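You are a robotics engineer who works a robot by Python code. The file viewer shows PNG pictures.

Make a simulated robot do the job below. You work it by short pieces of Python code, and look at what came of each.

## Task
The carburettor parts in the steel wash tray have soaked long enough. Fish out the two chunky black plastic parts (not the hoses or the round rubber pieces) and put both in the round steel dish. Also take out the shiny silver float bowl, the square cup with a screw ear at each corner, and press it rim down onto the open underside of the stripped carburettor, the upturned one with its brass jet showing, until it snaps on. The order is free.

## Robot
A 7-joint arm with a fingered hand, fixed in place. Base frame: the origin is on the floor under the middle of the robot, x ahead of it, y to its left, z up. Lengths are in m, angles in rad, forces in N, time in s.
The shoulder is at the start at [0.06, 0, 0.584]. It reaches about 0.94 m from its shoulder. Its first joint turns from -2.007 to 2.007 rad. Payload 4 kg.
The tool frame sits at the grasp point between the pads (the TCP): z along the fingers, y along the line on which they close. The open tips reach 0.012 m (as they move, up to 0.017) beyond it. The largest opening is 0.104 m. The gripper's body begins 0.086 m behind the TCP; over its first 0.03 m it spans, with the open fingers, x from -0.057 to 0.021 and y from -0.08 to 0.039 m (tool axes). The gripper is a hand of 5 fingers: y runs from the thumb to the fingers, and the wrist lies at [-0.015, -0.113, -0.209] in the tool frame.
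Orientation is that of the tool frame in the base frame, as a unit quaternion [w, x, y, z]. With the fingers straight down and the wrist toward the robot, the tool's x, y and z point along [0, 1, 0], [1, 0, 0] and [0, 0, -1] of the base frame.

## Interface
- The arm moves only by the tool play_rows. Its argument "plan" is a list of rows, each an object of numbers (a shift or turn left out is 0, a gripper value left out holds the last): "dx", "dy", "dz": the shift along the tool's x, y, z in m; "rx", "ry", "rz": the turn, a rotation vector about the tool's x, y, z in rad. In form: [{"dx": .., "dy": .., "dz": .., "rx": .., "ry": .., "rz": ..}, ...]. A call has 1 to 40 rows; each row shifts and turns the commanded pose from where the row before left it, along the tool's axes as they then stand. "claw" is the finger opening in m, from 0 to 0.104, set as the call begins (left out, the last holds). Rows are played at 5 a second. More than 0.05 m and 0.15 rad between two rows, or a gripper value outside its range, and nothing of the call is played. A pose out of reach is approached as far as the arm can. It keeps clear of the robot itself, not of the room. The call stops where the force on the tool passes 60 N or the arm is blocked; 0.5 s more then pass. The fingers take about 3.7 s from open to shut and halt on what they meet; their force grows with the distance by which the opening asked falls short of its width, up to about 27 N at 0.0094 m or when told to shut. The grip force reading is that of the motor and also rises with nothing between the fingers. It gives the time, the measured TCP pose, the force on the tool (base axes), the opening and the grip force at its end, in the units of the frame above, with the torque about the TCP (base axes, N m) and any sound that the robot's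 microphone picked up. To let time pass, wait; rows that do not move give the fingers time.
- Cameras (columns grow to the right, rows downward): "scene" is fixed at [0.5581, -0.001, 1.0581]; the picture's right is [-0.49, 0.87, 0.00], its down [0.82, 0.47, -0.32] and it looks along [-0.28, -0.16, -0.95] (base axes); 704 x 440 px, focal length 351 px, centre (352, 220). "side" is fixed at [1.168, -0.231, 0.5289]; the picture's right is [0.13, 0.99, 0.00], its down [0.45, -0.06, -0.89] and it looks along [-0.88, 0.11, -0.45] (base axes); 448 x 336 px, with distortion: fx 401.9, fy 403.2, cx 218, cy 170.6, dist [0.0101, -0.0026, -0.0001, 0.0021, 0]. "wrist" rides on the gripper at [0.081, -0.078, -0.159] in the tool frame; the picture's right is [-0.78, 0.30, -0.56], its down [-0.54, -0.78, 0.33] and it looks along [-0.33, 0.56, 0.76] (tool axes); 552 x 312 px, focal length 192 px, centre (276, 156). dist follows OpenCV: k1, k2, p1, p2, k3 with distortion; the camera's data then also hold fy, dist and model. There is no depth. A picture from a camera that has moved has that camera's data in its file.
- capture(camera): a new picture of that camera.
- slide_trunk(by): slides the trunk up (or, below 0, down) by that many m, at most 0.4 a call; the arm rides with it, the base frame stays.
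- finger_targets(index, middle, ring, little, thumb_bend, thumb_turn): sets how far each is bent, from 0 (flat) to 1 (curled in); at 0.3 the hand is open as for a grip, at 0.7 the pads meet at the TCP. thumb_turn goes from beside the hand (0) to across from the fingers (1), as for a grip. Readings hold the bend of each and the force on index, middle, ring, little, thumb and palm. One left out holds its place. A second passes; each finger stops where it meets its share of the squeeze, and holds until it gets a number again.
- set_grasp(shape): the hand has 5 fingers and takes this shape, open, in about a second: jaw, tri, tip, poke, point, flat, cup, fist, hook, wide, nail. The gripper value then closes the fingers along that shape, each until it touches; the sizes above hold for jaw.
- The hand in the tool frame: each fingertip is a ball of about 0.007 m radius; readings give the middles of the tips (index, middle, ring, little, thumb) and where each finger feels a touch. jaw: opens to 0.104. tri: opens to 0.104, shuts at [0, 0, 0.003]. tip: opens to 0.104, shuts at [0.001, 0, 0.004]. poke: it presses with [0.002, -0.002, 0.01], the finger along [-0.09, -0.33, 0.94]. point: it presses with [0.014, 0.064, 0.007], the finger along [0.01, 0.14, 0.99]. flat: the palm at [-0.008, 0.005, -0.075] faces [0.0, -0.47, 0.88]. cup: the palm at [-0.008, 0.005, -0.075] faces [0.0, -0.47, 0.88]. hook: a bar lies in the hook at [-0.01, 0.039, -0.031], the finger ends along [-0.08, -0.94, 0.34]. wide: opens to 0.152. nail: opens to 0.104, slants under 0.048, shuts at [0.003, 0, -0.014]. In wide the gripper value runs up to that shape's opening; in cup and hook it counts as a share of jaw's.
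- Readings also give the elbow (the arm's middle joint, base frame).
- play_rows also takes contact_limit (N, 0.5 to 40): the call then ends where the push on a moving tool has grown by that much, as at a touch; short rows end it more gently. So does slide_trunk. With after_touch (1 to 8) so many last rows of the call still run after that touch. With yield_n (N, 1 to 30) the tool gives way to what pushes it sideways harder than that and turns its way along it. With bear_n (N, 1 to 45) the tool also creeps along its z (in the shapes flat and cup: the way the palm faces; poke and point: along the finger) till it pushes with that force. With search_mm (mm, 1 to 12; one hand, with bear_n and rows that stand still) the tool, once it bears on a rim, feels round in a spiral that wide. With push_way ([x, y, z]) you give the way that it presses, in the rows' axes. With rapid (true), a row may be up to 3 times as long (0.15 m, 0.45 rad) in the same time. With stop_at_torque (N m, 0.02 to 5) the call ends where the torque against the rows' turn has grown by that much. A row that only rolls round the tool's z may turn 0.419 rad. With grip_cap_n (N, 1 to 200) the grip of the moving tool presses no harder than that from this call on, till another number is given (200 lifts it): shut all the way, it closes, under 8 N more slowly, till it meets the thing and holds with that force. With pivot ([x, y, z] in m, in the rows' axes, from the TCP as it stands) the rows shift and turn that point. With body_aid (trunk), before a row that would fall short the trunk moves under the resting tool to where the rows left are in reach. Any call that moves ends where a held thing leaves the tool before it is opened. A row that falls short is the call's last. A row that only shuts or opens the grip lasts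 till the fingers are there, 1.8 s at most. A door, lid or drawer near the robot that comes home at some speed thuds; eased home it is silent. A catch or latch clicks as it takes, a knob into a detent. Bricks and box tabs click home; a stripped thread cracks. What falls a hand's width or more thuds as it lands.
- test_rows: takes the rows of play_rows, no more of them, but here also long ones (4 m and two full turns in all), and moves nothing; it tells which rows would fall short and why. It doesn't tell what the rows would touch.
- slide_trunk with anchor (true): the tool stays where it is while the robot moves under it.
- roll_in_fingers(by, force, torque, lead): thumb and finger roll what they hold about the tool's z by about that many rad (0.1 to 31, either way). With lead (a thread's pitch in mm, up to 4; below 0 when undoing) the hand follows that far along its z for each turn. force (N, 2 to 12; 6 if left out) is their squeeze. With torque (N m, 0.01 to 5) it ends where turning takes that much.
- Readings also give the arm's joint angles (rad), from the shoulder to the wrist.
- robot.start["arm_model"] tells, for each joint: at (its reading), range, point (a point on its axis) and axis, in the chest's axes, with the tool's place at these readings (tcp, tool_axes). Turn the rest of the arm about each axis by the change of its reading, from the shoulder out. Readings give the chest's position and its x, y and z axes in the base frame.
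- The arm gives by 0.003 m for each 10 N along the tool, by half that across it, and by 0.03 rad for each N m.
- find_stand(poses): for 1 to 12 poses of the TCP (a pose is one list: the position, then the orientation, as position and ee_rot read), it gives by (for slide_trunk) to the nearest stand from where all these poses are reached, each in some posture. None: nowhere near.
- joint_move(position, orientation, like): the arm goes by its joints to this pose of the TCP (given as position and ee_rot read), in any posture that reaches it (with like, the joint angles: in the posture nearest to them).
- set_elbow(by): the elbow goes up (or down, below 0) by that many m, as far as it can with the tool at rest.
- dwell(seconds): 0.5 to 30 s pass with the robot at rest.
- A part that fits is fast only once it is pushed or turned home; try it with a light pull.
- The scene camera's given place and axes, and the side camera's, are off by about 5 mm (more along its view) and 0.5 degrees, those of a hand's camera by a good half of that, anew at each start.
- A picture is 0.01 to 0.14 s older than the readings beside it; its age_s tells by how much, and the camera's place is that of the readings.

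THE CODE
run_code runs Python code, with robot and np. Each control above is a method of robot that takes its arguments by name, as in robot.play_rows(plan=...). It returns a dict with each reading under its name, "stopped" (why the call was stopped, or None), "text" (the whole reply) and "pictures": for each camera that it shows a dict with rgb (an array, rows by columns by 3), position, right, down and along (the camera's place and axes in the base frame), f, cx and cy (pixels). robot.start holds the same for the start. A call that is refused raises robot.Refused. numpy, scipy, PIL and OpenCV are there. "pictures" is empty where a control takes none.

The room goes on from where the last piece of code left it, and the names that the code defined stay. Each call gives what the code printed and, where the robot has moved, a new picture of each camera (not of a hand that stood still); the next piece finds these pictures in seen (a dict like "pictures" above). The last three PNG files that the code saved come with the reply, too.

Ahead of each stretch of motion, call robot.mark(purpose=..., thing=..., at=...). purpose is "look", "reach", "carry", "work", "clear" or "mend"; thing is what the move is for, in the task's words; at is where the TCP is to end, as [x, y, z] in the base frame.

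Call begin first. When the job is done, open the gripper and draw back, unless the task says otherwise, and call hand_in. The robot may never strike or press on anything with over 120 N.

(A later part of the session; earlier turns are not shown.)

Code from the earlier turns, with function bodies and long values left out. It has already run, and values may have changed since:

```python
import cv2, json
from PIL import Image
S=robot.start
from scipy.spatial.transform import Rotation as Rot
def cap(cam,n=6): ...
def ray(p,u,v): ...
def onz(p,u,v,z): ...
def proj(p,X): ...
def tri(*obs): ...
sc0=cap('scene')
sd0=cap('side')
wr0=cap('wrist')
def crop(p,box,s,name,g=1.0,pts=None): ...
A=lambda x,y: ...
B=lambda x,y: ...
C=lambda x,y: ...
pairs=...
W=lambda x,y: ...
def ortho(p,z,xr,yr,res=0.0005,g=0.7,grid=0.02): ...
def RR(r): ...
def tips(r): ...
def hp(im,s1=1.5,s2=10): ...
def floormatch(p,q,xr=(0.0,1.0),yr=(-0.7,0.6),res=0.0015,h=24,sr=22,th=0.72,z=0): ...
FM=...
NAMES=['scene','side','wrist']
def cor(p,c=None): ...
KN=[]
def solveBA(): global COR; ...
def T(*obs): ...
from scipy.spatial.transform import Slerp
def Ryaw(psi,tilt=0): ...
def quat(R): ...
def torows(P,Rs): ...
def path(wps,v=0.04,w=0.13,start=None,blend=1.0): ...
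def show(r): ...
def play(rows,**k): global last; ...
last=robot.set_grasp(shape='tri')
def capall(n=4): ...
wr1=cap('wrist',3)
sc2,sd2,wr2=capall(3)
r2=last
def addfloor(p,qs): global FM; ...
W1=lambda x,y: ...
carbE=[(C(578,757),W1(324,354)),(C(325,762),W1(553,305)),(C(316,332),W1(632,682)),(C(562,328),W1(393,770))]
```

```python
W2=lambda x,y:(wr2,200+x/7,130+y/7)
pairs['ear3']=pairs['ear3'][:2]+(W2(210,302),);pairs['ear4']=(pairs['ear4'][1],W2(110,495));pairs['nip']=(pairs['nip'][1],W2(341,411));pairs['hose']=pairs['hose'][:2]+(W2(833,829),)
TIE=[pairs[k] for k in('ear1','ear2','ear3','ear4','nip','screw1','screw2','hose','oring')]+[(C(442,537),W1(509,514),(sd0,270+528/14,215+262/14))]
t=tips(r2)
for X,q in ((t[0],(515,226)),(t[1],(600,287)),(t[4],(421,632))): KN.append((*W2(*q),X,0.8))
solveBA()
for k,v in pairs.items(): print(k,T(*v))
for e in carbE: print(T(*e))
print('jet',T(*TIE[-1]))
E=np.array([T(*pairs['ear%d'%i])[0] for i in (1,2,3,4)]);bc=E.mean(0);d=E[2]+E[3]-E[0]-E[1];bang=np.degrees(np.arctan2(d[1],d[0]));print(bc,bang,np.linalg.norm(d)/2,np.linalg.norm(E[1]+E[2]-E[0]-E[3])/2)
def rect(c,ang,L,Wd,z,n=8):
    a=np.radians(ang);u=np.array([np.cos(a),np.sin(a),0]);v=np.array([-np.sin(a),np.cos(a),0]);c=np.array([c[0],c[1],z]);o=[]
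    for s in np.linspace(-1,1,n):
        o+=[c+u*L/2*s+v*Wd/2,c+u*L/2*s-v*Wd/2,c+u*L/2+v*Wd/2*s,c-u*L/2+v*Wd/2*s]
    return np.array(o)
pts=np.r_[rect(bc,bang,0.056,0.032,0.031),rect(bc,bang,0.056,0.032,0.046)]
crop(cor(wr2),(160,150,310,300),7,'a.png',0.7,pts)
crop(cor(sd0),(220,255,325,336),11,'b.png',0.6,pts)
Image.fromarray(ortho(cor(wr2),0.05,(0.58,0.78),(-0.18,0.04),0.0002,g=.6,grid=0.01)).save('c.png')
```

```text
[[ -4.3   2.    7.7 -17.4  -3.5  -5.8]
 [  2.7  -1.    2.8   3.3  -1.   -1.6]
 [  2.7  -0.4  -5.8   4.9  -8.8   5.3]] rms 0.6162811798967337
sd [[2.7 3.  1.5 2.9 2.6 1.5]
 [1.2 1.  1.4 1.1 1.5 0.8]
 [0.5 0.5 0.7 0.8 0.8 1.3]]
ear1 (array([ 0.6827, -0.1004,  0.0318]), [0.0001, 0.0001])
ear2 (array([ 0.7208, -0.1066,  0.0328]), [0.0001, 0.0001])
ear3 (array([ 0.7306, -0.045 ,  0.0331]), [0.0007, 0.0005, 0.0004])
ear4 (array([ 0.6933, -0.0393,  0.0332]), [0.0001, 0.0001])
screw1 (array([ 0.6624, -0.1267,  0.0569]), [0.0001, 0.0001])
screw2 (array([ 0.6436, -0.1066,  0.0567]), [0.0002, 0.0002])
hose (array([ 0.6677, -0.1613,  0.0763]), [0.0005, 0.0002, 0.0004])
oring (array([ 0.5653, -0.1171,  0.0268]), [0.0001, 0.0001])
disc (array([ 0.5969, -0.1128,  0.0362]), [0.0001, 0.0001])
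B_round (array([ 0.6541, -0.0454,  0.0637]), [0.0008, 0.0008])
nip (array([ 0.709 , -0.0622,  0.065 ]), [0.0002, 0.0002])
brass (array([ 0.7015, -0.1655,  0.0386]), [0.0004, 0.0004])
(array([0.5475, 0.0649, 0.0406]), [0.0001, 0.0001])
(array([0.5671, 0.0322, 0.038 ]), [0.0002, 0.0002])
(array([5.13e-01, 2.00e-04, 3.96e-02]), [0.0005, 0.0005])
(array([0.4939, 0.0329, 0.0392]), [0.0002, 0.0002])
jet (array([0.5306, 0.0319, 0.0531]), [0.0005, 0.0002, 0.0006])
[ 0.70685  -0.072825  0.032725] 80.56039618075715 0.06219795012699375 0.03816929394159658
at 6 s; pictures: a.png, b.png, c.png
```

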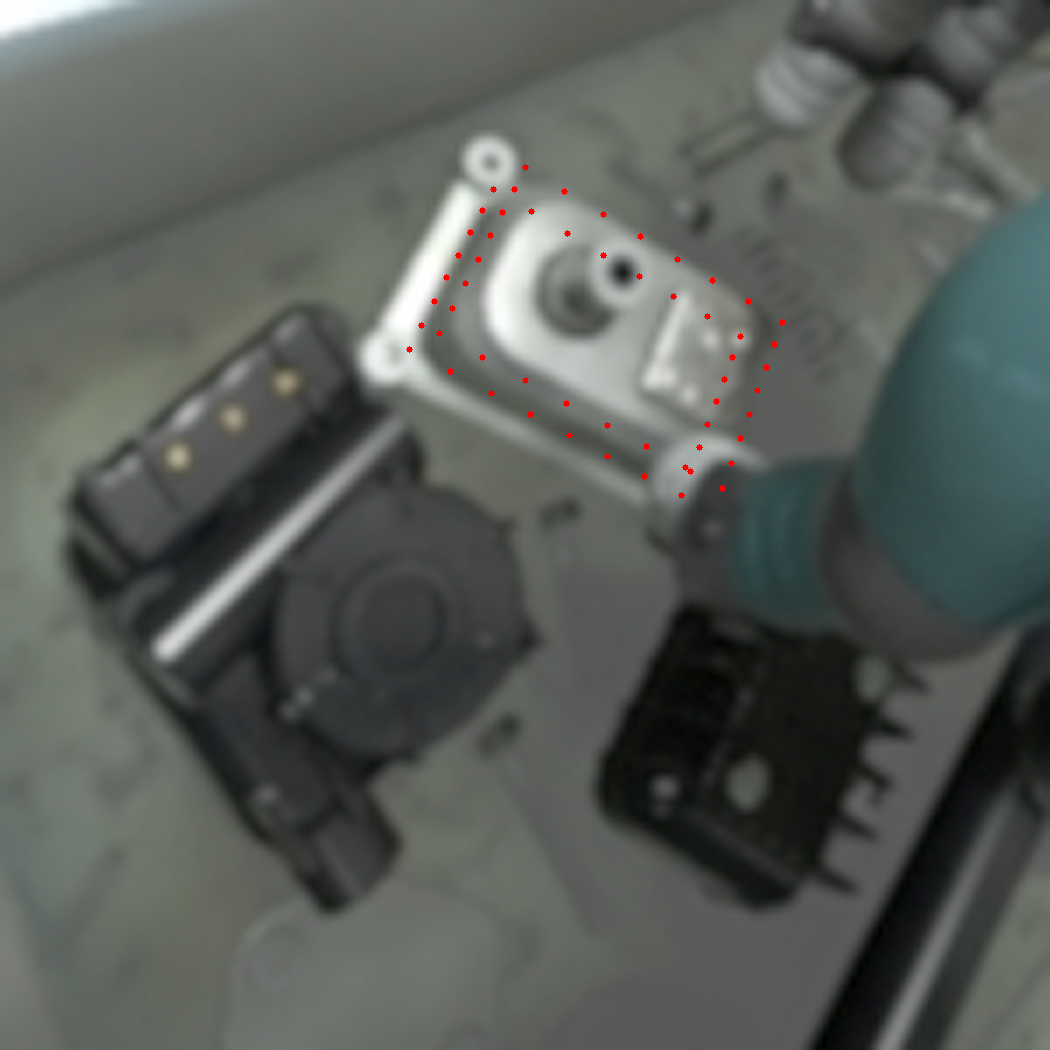

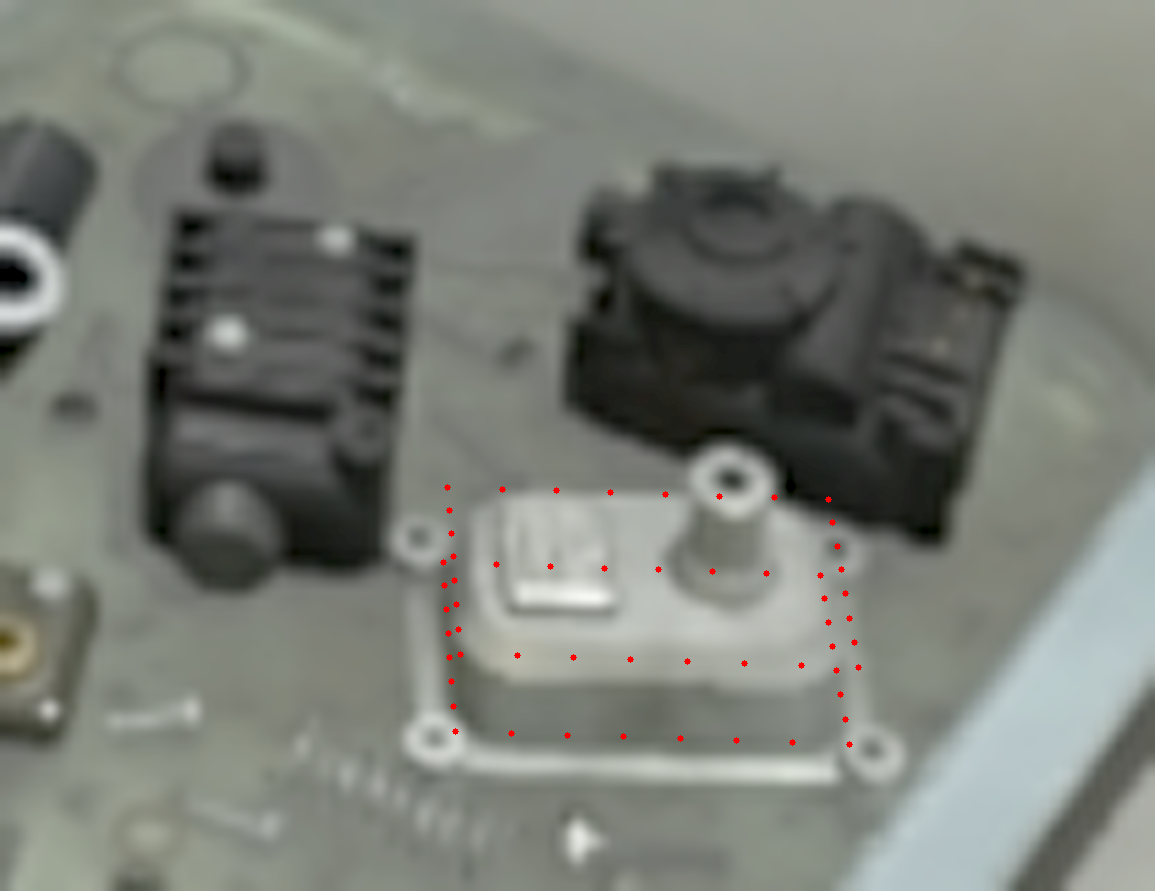

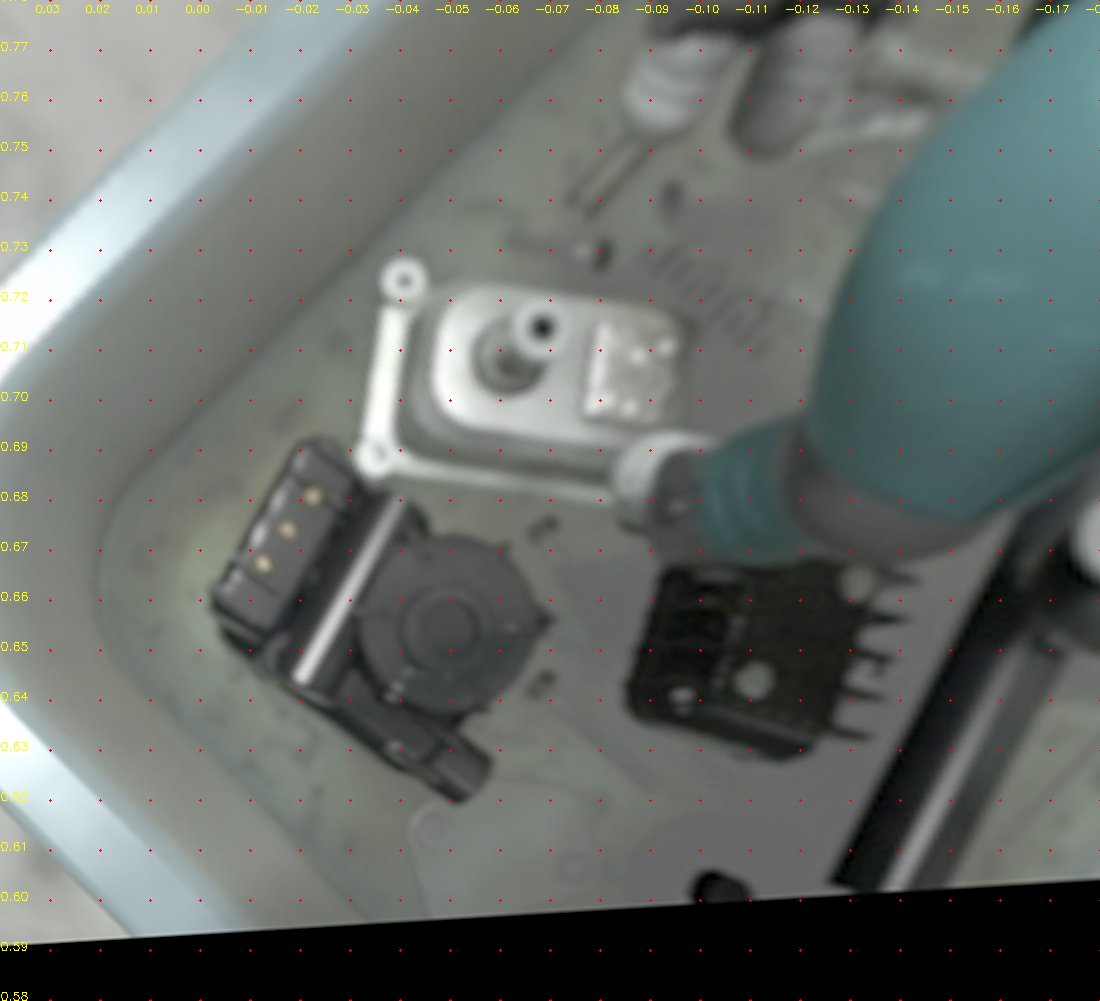

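```python
def intool(p,r,u,v,x):
    o,d=ray(cor(p),u,v);R=RR(r);o=R.T@(o-r['position']);d=R.T@d;return (o+d*(x-o[0])/d[0]).round(4)
for x in (0.008,0.012,0.016,0.02): print(x,'thumb dip',intool(wr2,r2,*W2(430,668)[1:],x),'pip',intool(wr2,r2,*W2(620,720)[1:],x),'idx dip',intool(wr2,r2,*W2(543,138)[1:],x),'idx pip',intool(wr2,r2,*W2(640,46)[1:],x))
W2b=lambda x,y:(wr2,160+x/7,150+y/7)
print('Bround',T(W2b(395,623),B(735,213)),'corner',T(W2b(538,637),B(570,325),A(543,458)),'pin',T(W2b(285,383),B(936,345)),T(W2b(178,456),B(975,280)))
crop(wr1,(240,110,400,270),6,'a.png',0.6)
```

```text
0.008 thumb dip [ 0.008  -0.0417 -0.0186] pip [ 0.008  -0.0491 -0.0591] idx dip [0.008  0.0531 0.0074] idx pip [ 0.008   0.0611 -0.0166]
0.012 thumb dip [ 0.012  -0.0439 -0.0267] pip [ 0.012  -0.0509 -0.065 ] idx dip [ 0.012   0.0456 -0.0022] idx pip [ 0.012   0.0532 -0.0248]
0.016 thumb dip [ 0.016  -0.0461 -0.0348] pip [ 0.016  -0.0527 -0.0709] idx dip [ 0.016   0.0381 -0.0117] idx pip [ 0.016   0.0453 -0.0331]
0.02 thumb dip [ 0.02   -0.0483 -0.0429] pip [ 0.02   -0.0545 -0.0768] idx dip [ 0.02    0.0307 -0.0213] idx pip [ 0.02    0.0374 -0.0413]
Bround (array([ 0.6527, -0.0452,  0.0627]), [0.0007, 0.0007]) corner (array([ 0.6564, -0.0708,  0.0469]), [0.0008, 0.001, 0.0015]) pin (array([ 0.6789, -0.0214,  0.0578]), [0.0005, 0.0005]) (array([ 0.6663, -0.0115,  0.0582]), [0.0001, 0.0001])
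at 6 s; pictures: a.png
```

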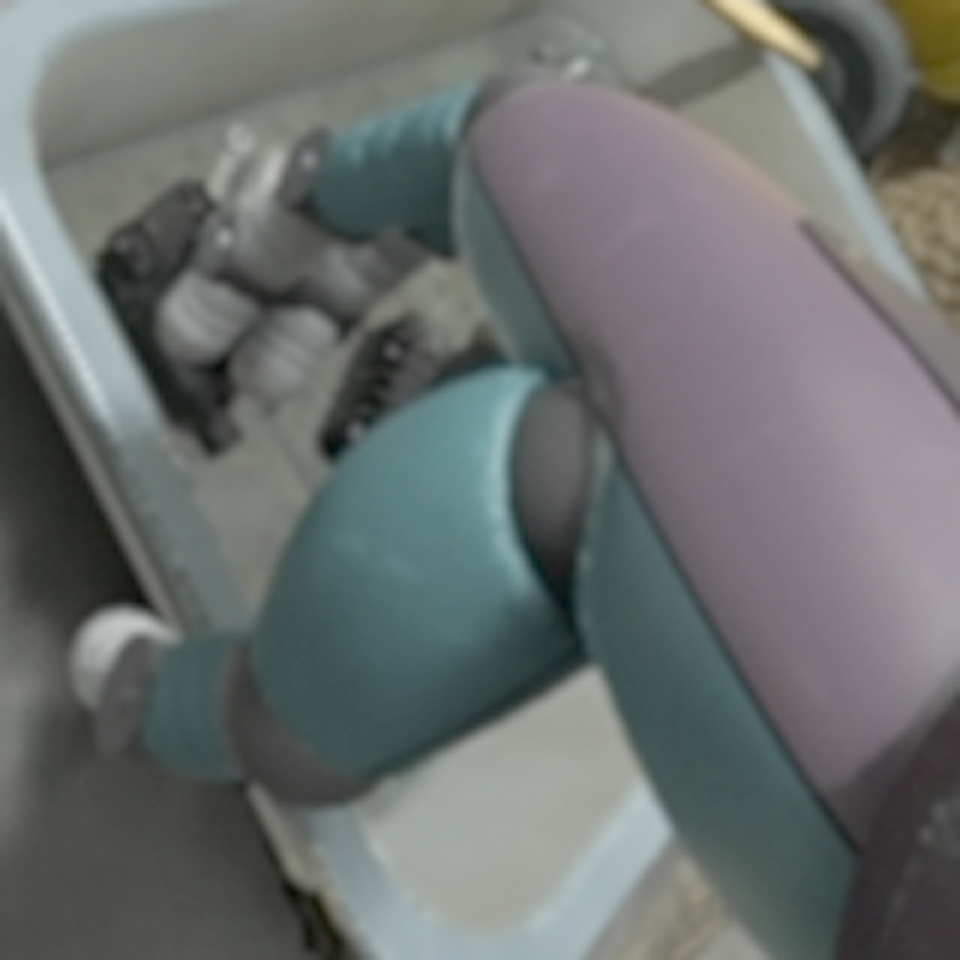

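```python
play(path([((0.7064,-0.0755,0.043),Ryaw(-9.4))],v=0.012),claw=0.045,contact_limit=4)
print(tips(last).round(4))
sc3,sd3,wr3=capall(2);r3=last
crop(cor(wr3),(200,130,340,260),7,'a.png',0.7,np.r_[tips(last),E])
crop(cor(sd3),(220,220,330,336),8,'b.png',0.7,tips(last))
```

```text
t 8.2 stop None pos [0.7059, -0.0775, 0.0444] yaw -9.2 zax [-0.002 -0.004 -1.   ] F [0.4, -0.7, 0.0] Tq [0.01, -0.02, -0.01] w 0.0454 gf 0.1 ff [0.1, 0.0, 0.0, 0.1, 0.0, 0.0]
[[ 0.7371 -0.0742  0.0407]
 [ 0.734  -0.0908  0.0414]
 [ 0.6945 -0.1005  0.0993]
 [ 0.6925 -0.1128  0.1057]
 [ 0.6759 -0.0725  0.0409]]
at 8 s; pictures: scene, wrist, side, a.png, b.png
```

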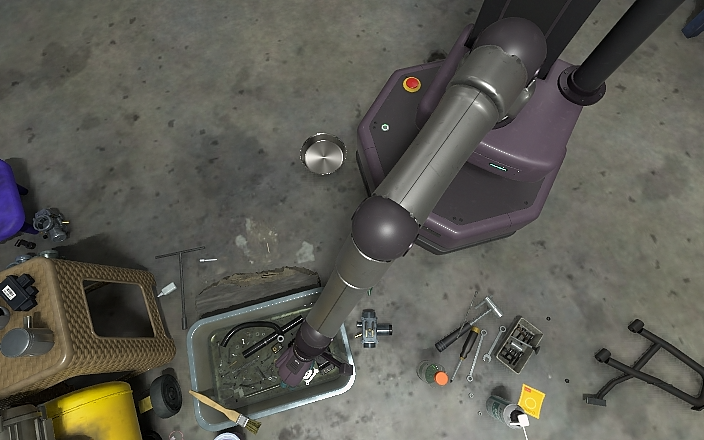

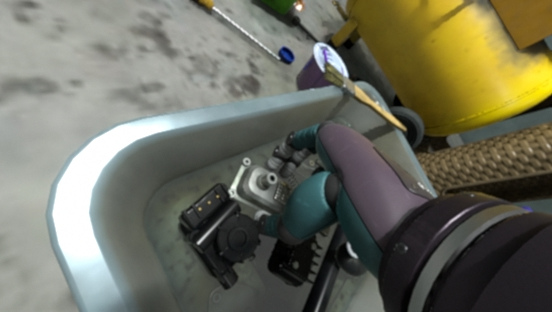

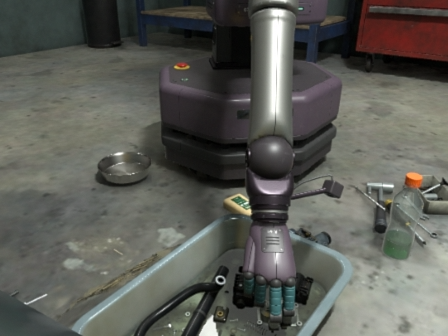

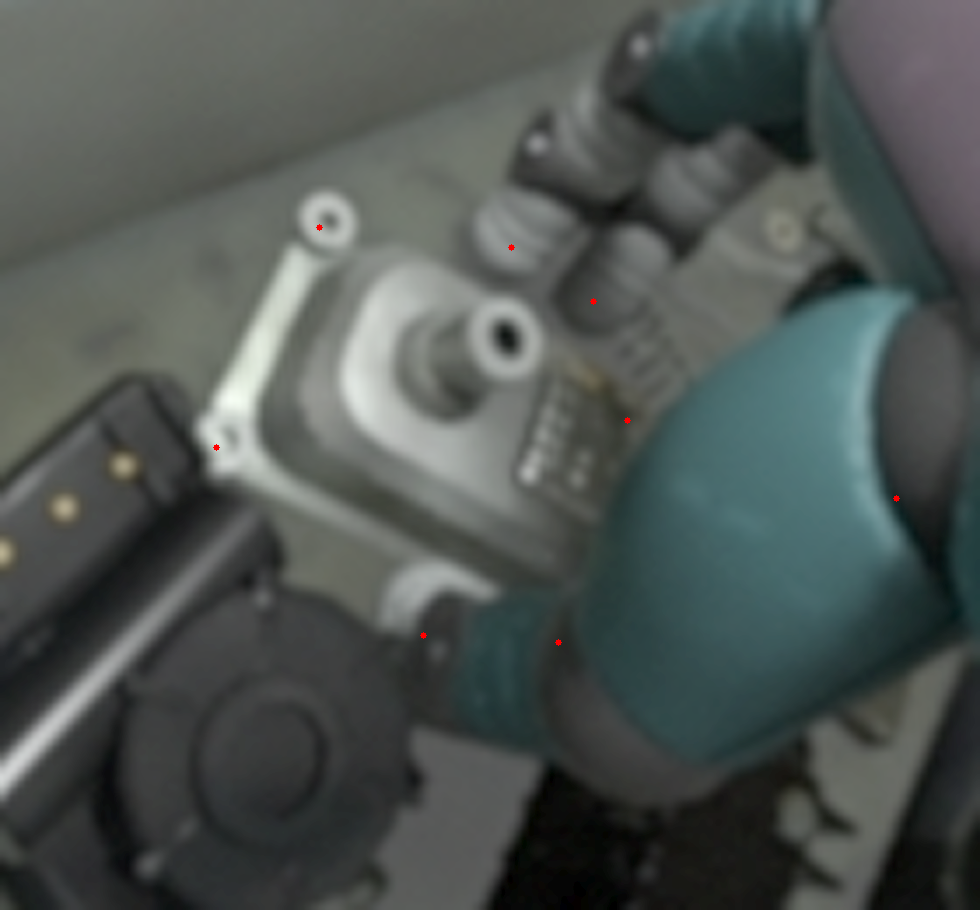

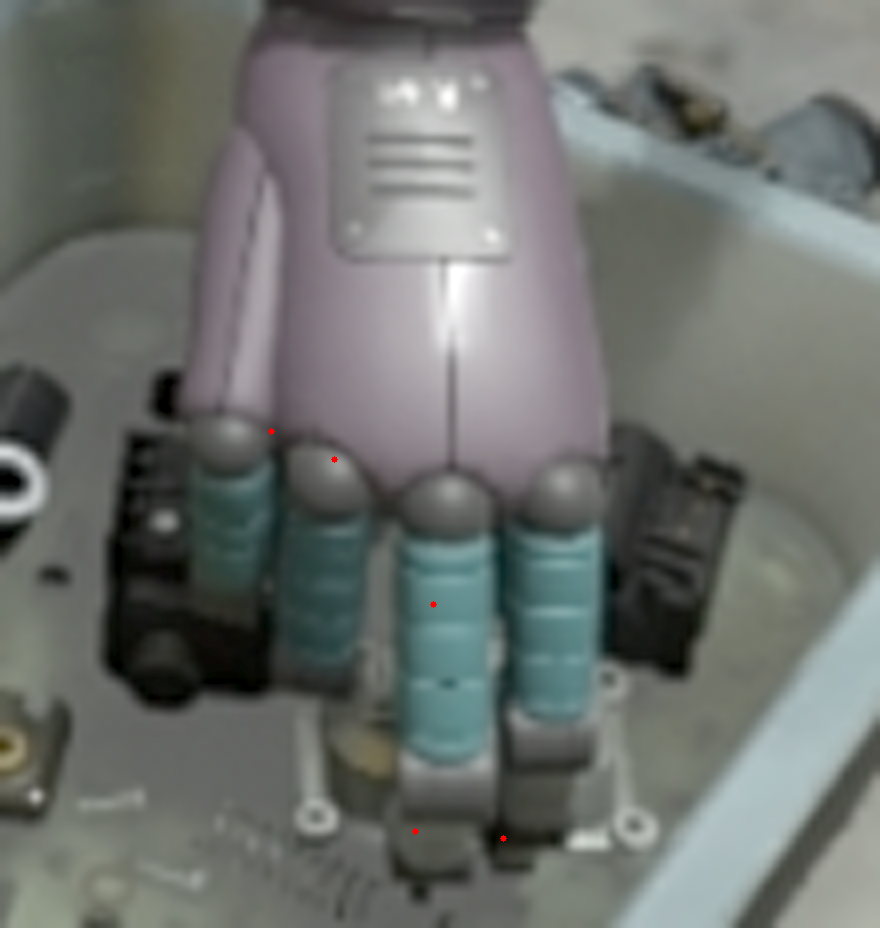

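```python
def rel(d,n=1,R=None):
    R=RR(last) if R is None else R; v=R.T@np.array(d,float)/n
    return [dict(dx=float(v[0]),dy=float(v[1]),dz=float(v[2])) for _ in range(n)]
Z=dict(dx=0.)
play(rel((0.0003,0.0018,-0.0017))+[Z]*5,claw=0.0)
print(last['text'])
sc4,sd4,wr4=capall(2);r4=last
crop(cor(wr4),(200,130,340,260),7,'a.png',0.7,np.r_[tips(last),E])
```

```text
t 9.9 stop None pos [0.706, -0.075, 0.0438] yaw -9.2 zax [ 0.001 -0.004 -1.   ] F [-0.1, 0.1, 0.1] Tq [-0.02, -0.03, -0.01] w 0.0253 gf 27.1 ff [13.1, 12.3, 0.1, 0.0, 25.0, 0.0]
time: 9.9
position: [0.706, -0.075, 0.0438]
ee_rot: [0.002, 0.761, 0.648, -0.001]
contact_force: [-0.1, 0.1, 0.1]
mean force: [0.03, -0.15, 1.09]
torque: [-0.02, -0.03, -0.01]
width: 0.0253
grasp_force: 27.1
shape: tri
bend: [0.59, 0.6, 0.99, 1.0, 0.58, 1.0]
finger forces: [13.1, 12.3, 0.1, 0.0, 25.0, 0.0]
fingertips: [[0.0098, 0.02, 0.0041], [-0.0089, 0.0217, 0.0038], [-0.0255, -0.0076, -0.0615], [-0.0362, -0.0069, -0.0672], [0.0002, -0.0213, 0.003]]
touch: [[0.009, 0.0161, 0.0036], [-0.0096, 0.0166, 0.0034], -, -, [-0.0005, -0.0177, 0.0024]]
joint angles: [0.103, 1.67, -0.058, 0.909, -0.052, -0.086, 0.136]
elbow: [0.4042, -0.0357, 0.5478]
joints allow a turn about the tool's z of: [0.873, -0.524]
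trunk travel left (down, up): [-0.164, 0.826]
chest position: [0.0013, -0.0004, 0.5841]
chest axes: [[1.0, 0.0, -0.0021], [0.0, 1.0, -0.0003], [0.0021, 0.0003, 1.0]]
at 10 s; pictures: scene, wrist, side, a.png
```

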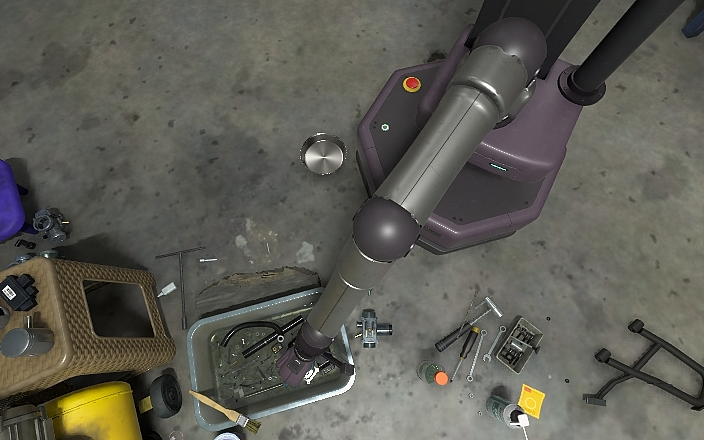

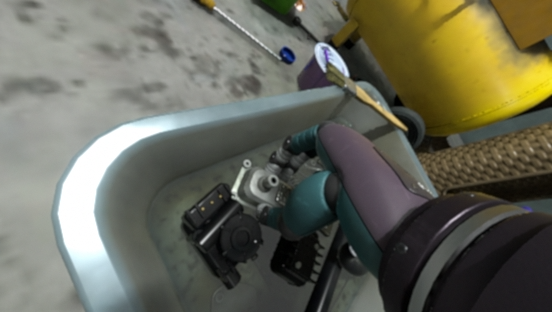

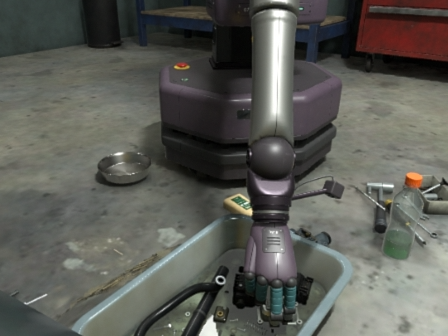

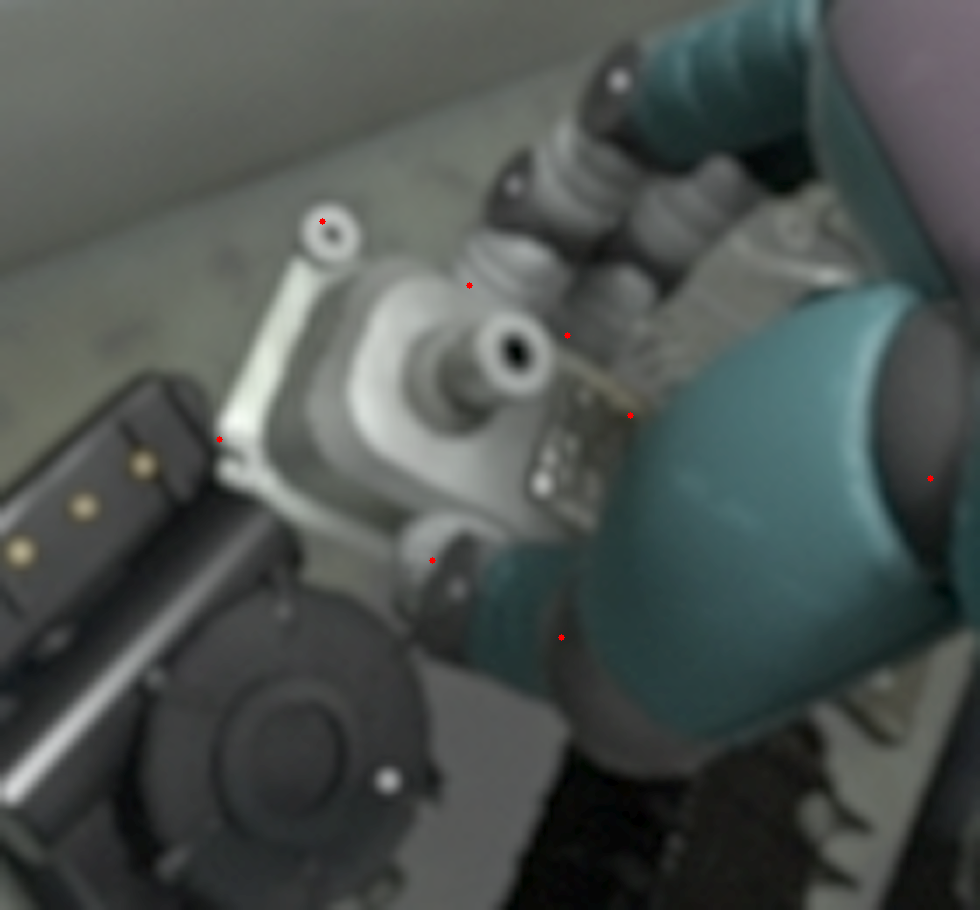

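```python
CE=np.array([T(*e)[0] for e in carbE]);cc=CE.mean(0);d=CE[0]+CE[1]-CE[2]-CE[3];cang=np.degrees(np.arctan2(d[1],d[0]));print(cc,cang)
Rc=Ryaw(cang-90);tg=cc-Rc[:,0]*0.002
robot.mark(purpose='carry',thing='float bowl',at=[float(tg[0]),float(tg[1]),0.057])
rows=path([((0.7075,-0.077,0.06),None),((0.70,-0.075,0.15),None),((tg[0],tg[1],0.15),Rc),((tg[0],tg[1],0.085),None)],v=0.03,w=0.12)
print(len(rows),robot.test_rows(plan=rows)['text'])
play(rows);print(last['text'])
sc5,sd5,wr5=capall(3);r5=last
crop(cor(wr5),(190,130,330,260),7,'a.png',0.7,CE)
crop(cor(sd5),(260,180,350,260),11,'b.png',0.7,CE)
crop(cor(sc5),(335,290,415,365),12,'c.png',0.7,CE)
```

```text
[0.530375 0.03255  0.03935 ] 30.72061368431984
15 every row is in reach
fingertips at the last pose, as now bent (base frame): [[0.546, 0.02, 0.081], [0.531, 0.01, 0.081], [0.504, 0.026, 0.147], [0.494, 0.021, 0.152], [0.517, 0.052, 0.082]]
t 13.6 stop None pos [0.5291, 0.0311, 0.0828] yaw -59.6 zax [-0.004  0.007 -1.   ] F [-0.4, -0.1, 0.0] Tq [-0.01, -0.01, 0.03] w 0.025 gf 27.6 ff [13.1, 12.4, 0.0, 0.0, 25.7, 0.0]
time: 13.6
position: [0.5291, 0.0311, 0.0828]
ee_rot: [-0.004, 0.965, 0.262, -0.001]
contact_force: [-0.4, -0.1, 0.0]
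torque: [-0.01, -0.01, 0.03]
width: 0.025
grasp_force: 27.6
shape: tri
bend: [0.59, 0.59, 1.0, 1.0, 0.58, 1.0]
finger forces: [13.1, 12.4, 0.0, 0.0, 25.7, 0.0]
fingertips: [[0.0085, 0.0209, 0.0038], [-0.0089, 0.0217, 0.0038], [-0.0254, -0.0047, -0.0657], [-0.0368, -0.0062, -0.0705], [0.0002, -0.0213, 0.003]]
touch: [[0.0088, 0.017, 0.0042], [-0.009, 0.0172, 0.0039], -, -, [-0.0006, -0.0177, 0.0024]]
joint angles: [-0.953, 1.716, -0.82, 1.52, 0.934, 0.298, 1.056]
elbow: [0.2616, 0.2825, 0.5351]
joints allow a turn about the tool's z of: [0.349, -6.283]
trunk travel left (down, up): [-0.164, 0.826]
chest position: [0.0012, 0.0006, 0.585]
chest axes: [[1.0, 0.0, -0.0015], [0.0, 1.0, -0.0016], [0.0015, 0.0016, 1.0]]
at 14 s; pictures: scene, wrist, side, a.png, b.png, c.png
```

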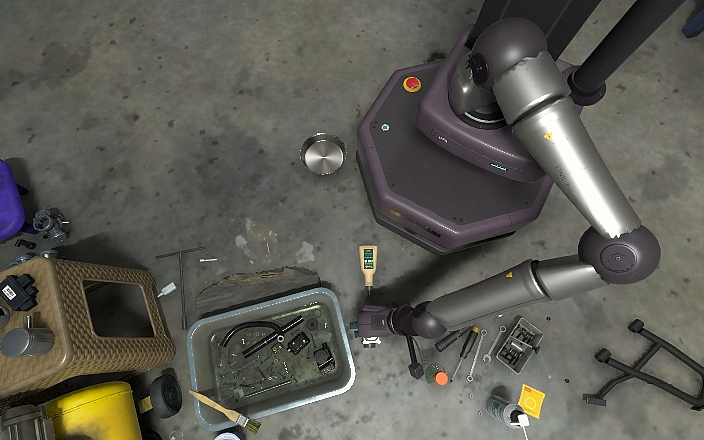

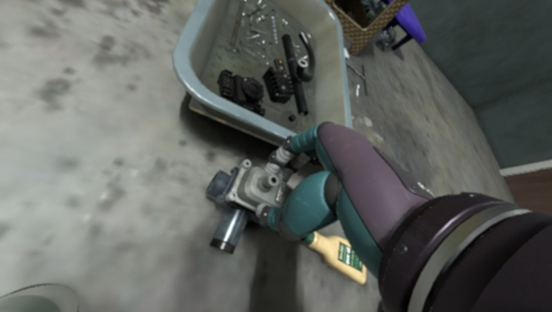

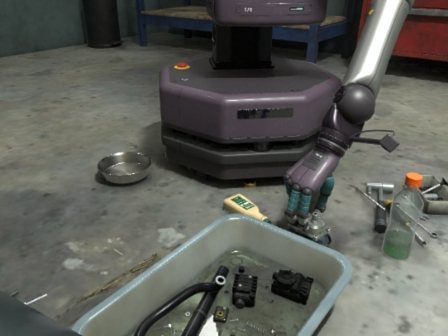

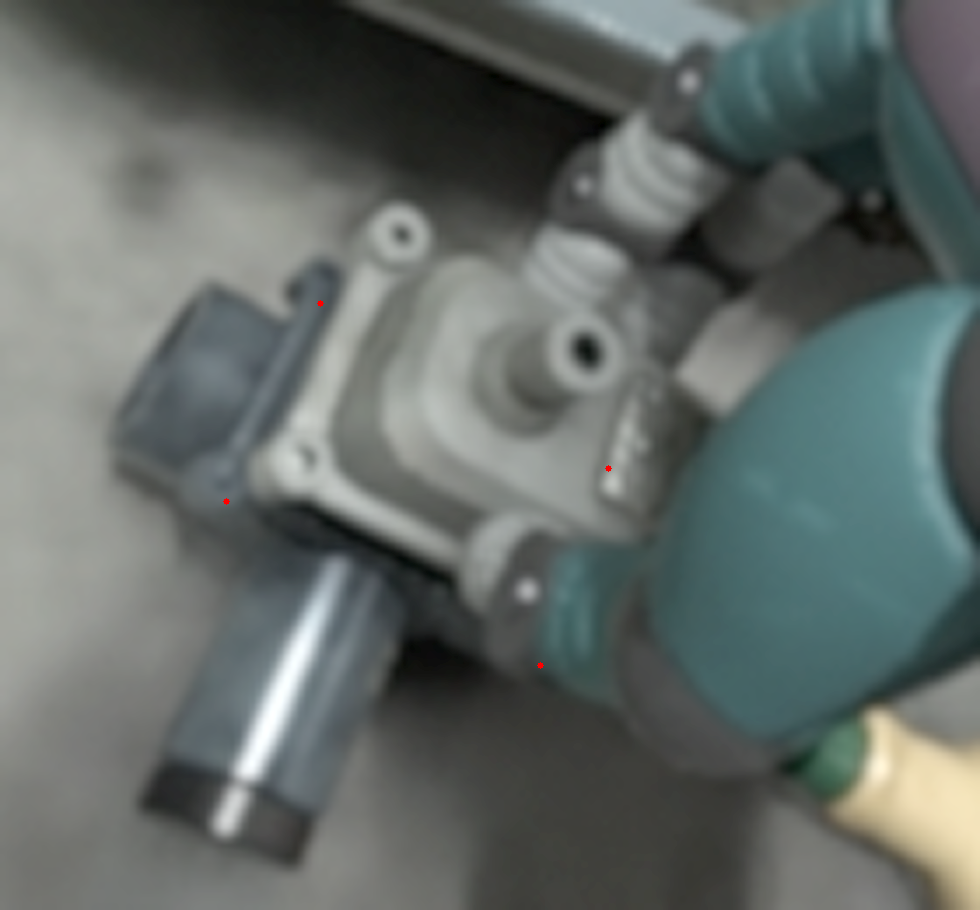

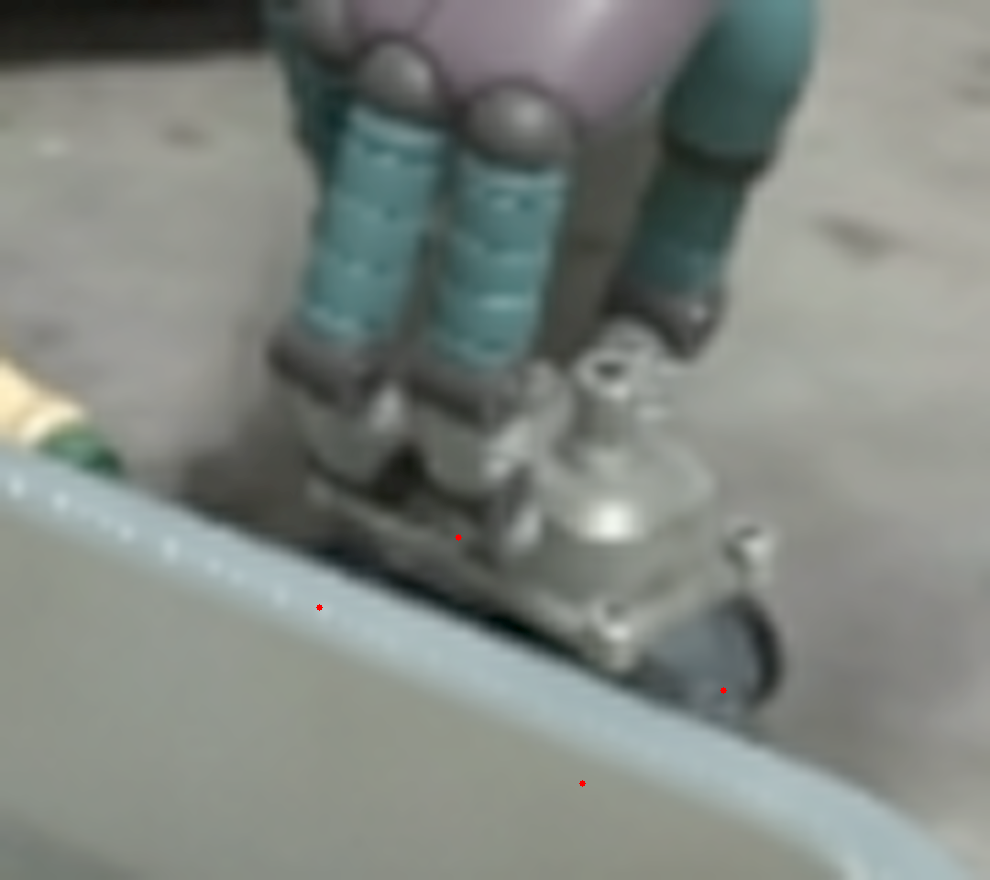

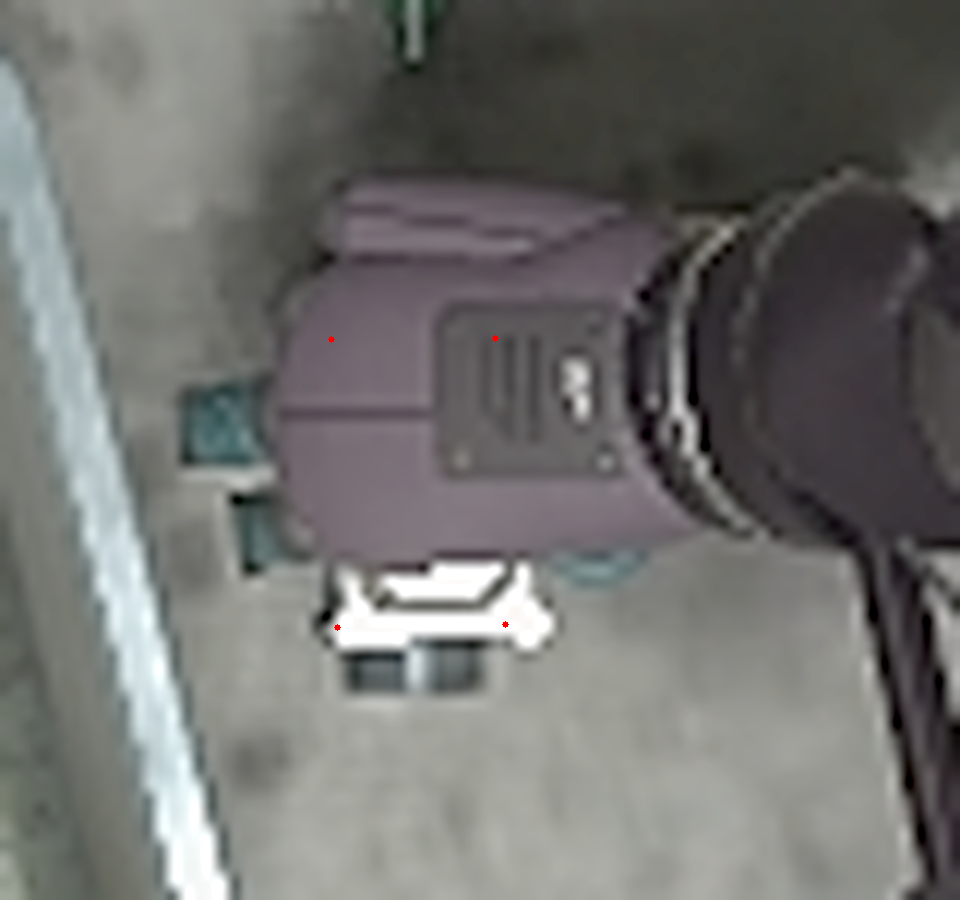

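```python
W5=lambda x,y:(wr5,190+x/7,130+y/7);S5=lambda x,y:(sd5,260+x/11,180+y/11);C5=lambda x,y:(sc5,335+x/12,290+y/12)
print('e3',T(W5(400,233),S5(612,613)),'e4',T(W5(303,458),S5(750,533)),'nip',T(W5(586,351),S5(606,369)))
for z in (0.072,):
    print('wr',[onz(cor(wr5),*W5(*q)[1:],z).round(4) for q in ((400,233),(303,458))],'sc',[onz(cor(sc5),*C5(*q)[1:],z).round(4) for q in ((357,628),(531,626))])
print('carb',CE[[1,0]],[onz(cor(wr5),*W5(*q)[1:],0.0394).round(4) for q in ((316,284),(212,487))])
def stretch(p,box,s,name,lo,hi):
    x0,y0,x1,y1=box;c=cv2.resize(p['rgb'][y0:y1,x0:x1].astype(np.float32),None,fx=s,fy=s,interpolation=cv2.INTER_CUBIC)
    Image.fromarray(np.clip((c-lo)/(hi-lo)*255,0,255).astype(np.uint8)).save(name)
w=cap('wrist',10)
stretch(w,(200,150,270,220),14,'a.png',30,150)
Image.fromarray(np.hstack([ortho(cor(p),0.039,(0.47,0.6),(-0.02,0.1),0.00025,g=.7,grid=0.01) for p in (sc0,wr1,wr5)])).save('b.png')
m=floormatch(cor(sc0),cor(wr5),sr=8,th=0.8)
for a in m: print(a[2][:2].round(2),((a[3]-a[2])[:2]*1000).round(1),round(a[4],2))
```

```text
e3 (array([0.5686, 0.0333, 0.0751]), [0.0004, 0.0004]) e4 (array([0.5486, 0.0653, 0.0753]), [0.0001, 0.0001]) nip (array([0.5415, 0.038 , 0.1069]), [0.0003, 0.0003])
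wr [array([0.569 , 0.0318, 0.072 ]), array([0.5485, 0.064 , 0.072 ])] sc [array([0.5648, 0.035 , 0.072 ]), array([0.5454, 0.0678, 0.072 ])]
carb [[0.5671 0.0322 0.038 ]
 [0.5475 0.0649 0.0406]] [array([0.5702, 0.0316, 0.0394]), array([0.5505, 0.0652, 0.0394])]
[0.74 0.12] [ 4.7 -1.9] 0.86
[0.7  0.12] [ 4.7 -1.4] 0.87
[0.66 0.12] [ 3.7 -0.9] 0.93
[0.63 0.12] [ 3.6 -0.8] 0.98
[0.59 0.16] [ 3.2 -1.2] 0.91
[0.59 0.12] [ 3.3 -0.9] 0.98
[0.56 0.12] [ 2.4 -0.7] 0.9
[ 0.56 -0.46] [2.5 0.9] 0.81
[ 0.56 -0.49] [2.4 0.8] 0.83
[ 0.56 -0.64] [3.2 6.5] 0.86
[ 0.52 -0.42] [3.6 2.4] 0.94
[ 0.52 -0.46] [3.3 1.7] 0.96
[ 0.52 -0.49] [3.3 1. ] 0.83
[ 0.52 -0.53] [3.2 4.3] 0.9
[ 0.52 -0.56] [3.3 5.8] 0.87
[ 0.52 -0.6 ] [3.7 6.2] 0.88
[ 0.52 -0.64] [3.3 6.2] 0.84
[ 0.48 -0.42] [3.5 2.7] 0.95
[ 0.48 -0.46] [3.2 1.9] 0.96
[ 0.48 -0.49] [3.6 1.3] 0.84
[ 0.48 -0.53] [3.4 4.5] 0.91
[ 0.48 -0.56] [3.9 5.9] 0.9
[ 0.48 -0.6 ] [4.3 6.3] 0.88
[ 0.48 -0.64] [3.4 8.2] 0.85
[ 0.45 -0.46] [3.7 2.6] 0.93
[ 0.45 -0.49] [4.3 2.5] 0.9
[ 0.45 -0.53] [3.5 4.5] 0.9
[ 0.45 -0.56] [4.  5.8] 0.89
[ 0.45 -0.6 ] [4.6 7.3] 0.91
[ 0.45 -0.64] [4.5 8.9] 0.92
[ 0.41 -0.46] [4.2 3.2] 0.9
[ 0.41 -0.49] [4.5 2.6] 0.92
[ 0.41 -0.53] [4.1 4.9] 0.86
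[ 0.41 -0.56] [4.3 6.5] 0.88
[ 0.41 -0.6 ] [4.1 7.3] 0.93
[ 0.41 -0.64] [4.5 8.4] 0.92
[ 0.38 -0.53] [4.6 5.5] 0.86
[ 0.38 -0.56] [4.7 6.2] 0.88
[ 0.38 -0.6 ] [5.  7.7] 0.88
[ 0.38 -0.64] [5. 9.] 0.85
[ 0.34 -0.53] [5.1 2.7] 0.81
[ 0.34 -0.56] [5.5 5.9] 0.86
[ 0.34 -0.6 ] [6.4 9. ] 0.8
[ 0.3  -0.53] [5.9 2.7] 0.82
[ 0.3  -0.56] [5.6 6.7] 0.88
[ 0.3 -0.6] [6.  7.5] 0.81
[ 0.27 -0.6 ] [5.7 7.5] 0.81
[ 0.23 -0.64] [ 7.  10.3] 0.88
[ 0.2  -0.64] [ 8.9 10.2] 0.9
at 14 s; pictures: a.png, b.png
```

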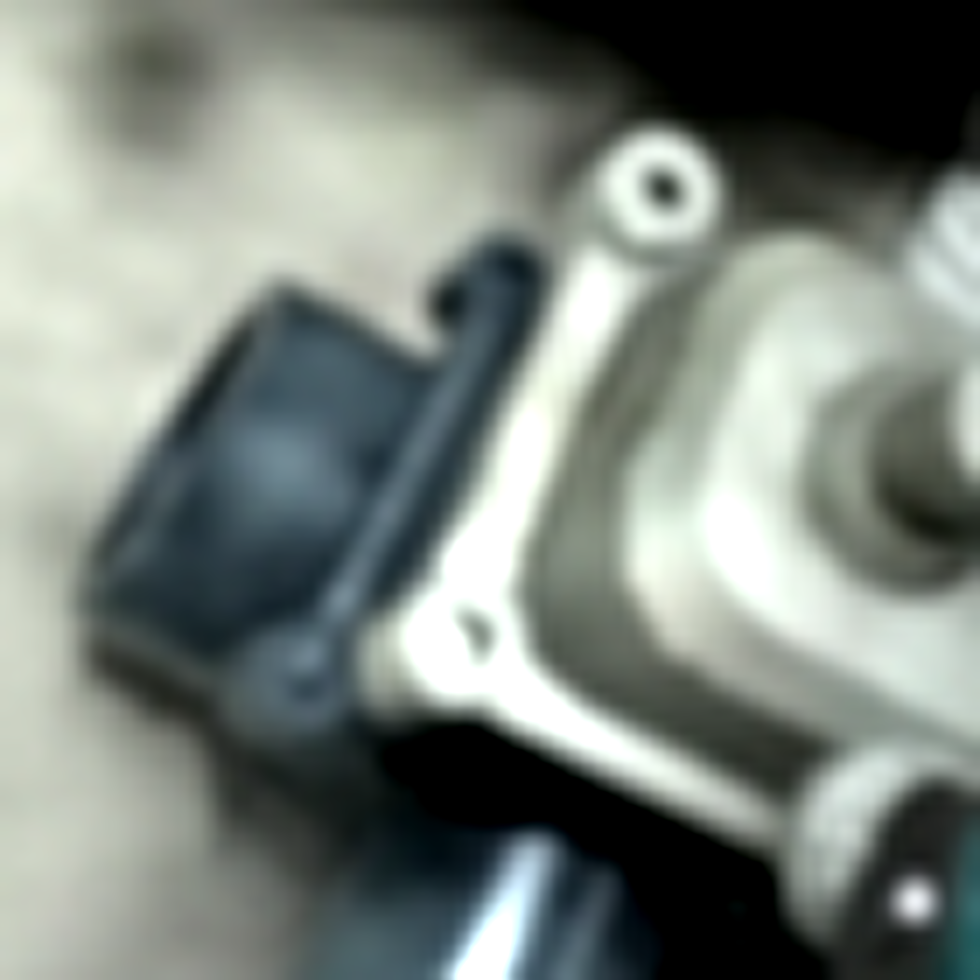

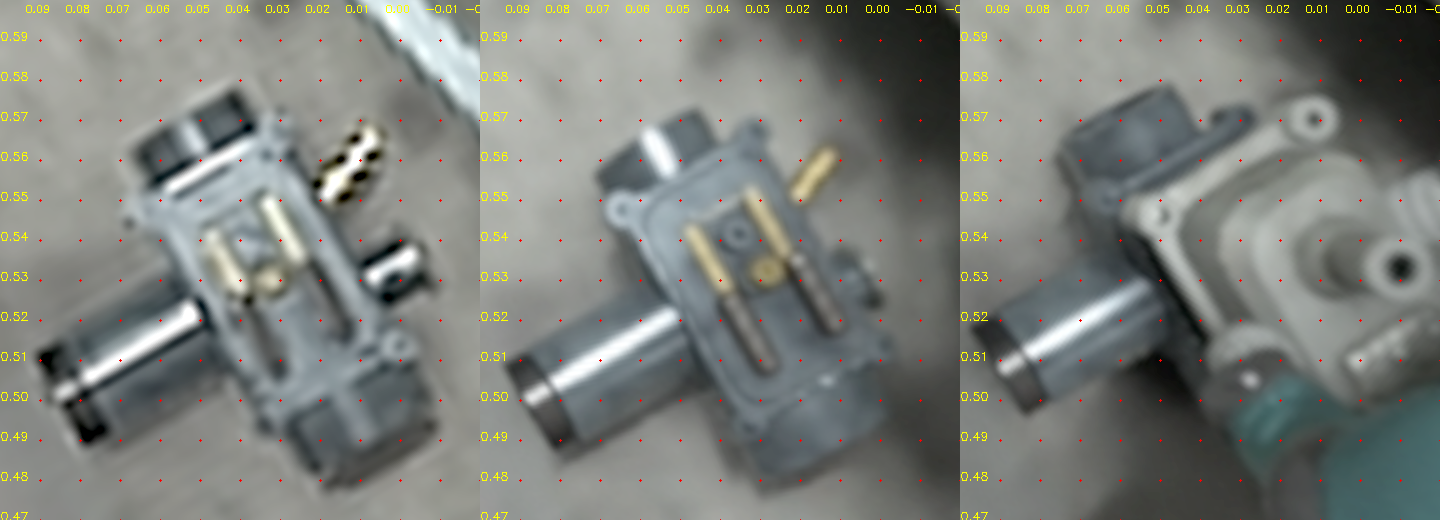

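```python
print(T(C5(357,628),S5(612,613)),T(C5(531,626),S5(750,533)))
play(rel((0.0018,-0.0023,-0.007))+rel((0,0,-0.013),2)+[Z,Z],contact_limit=4);print(last.get('mean force'))
sc6,sd6,wr6=capall(5);r6=last
stretch(wr6,(200,150,270,220),14,'a.png',20,190)
crop(cor(sd6),(260,180,350,260),11,'b.png',0.7,CE)
crop(cor(sc6),(345,300,405,355),18,'c.png',0.8,CE)
```

```text
(array([0.5648, 0.0348, 0.0725]), [0.0002, 0.0002]) (array([0.5452, 0.0673, 0.0729]), [0.0005, 0.0005])
t 14.9 stop None pos [0.5304, 0.0304, 0.0647] yaw -59.6 zax [-0.004  0.007 -1.   ] F [-0.4, 0.0, 0.0] Tq [-0.01, -0.01, 0.01] w 0.0246 gf 27.1 ff [13.6, 11.5, 0.1, 0.1, 24.9, 0.0]
[0.24, -0.28, -0.3]
at 15 s; pictures: scene, wrist, side, a.png, b.png, c.png
```

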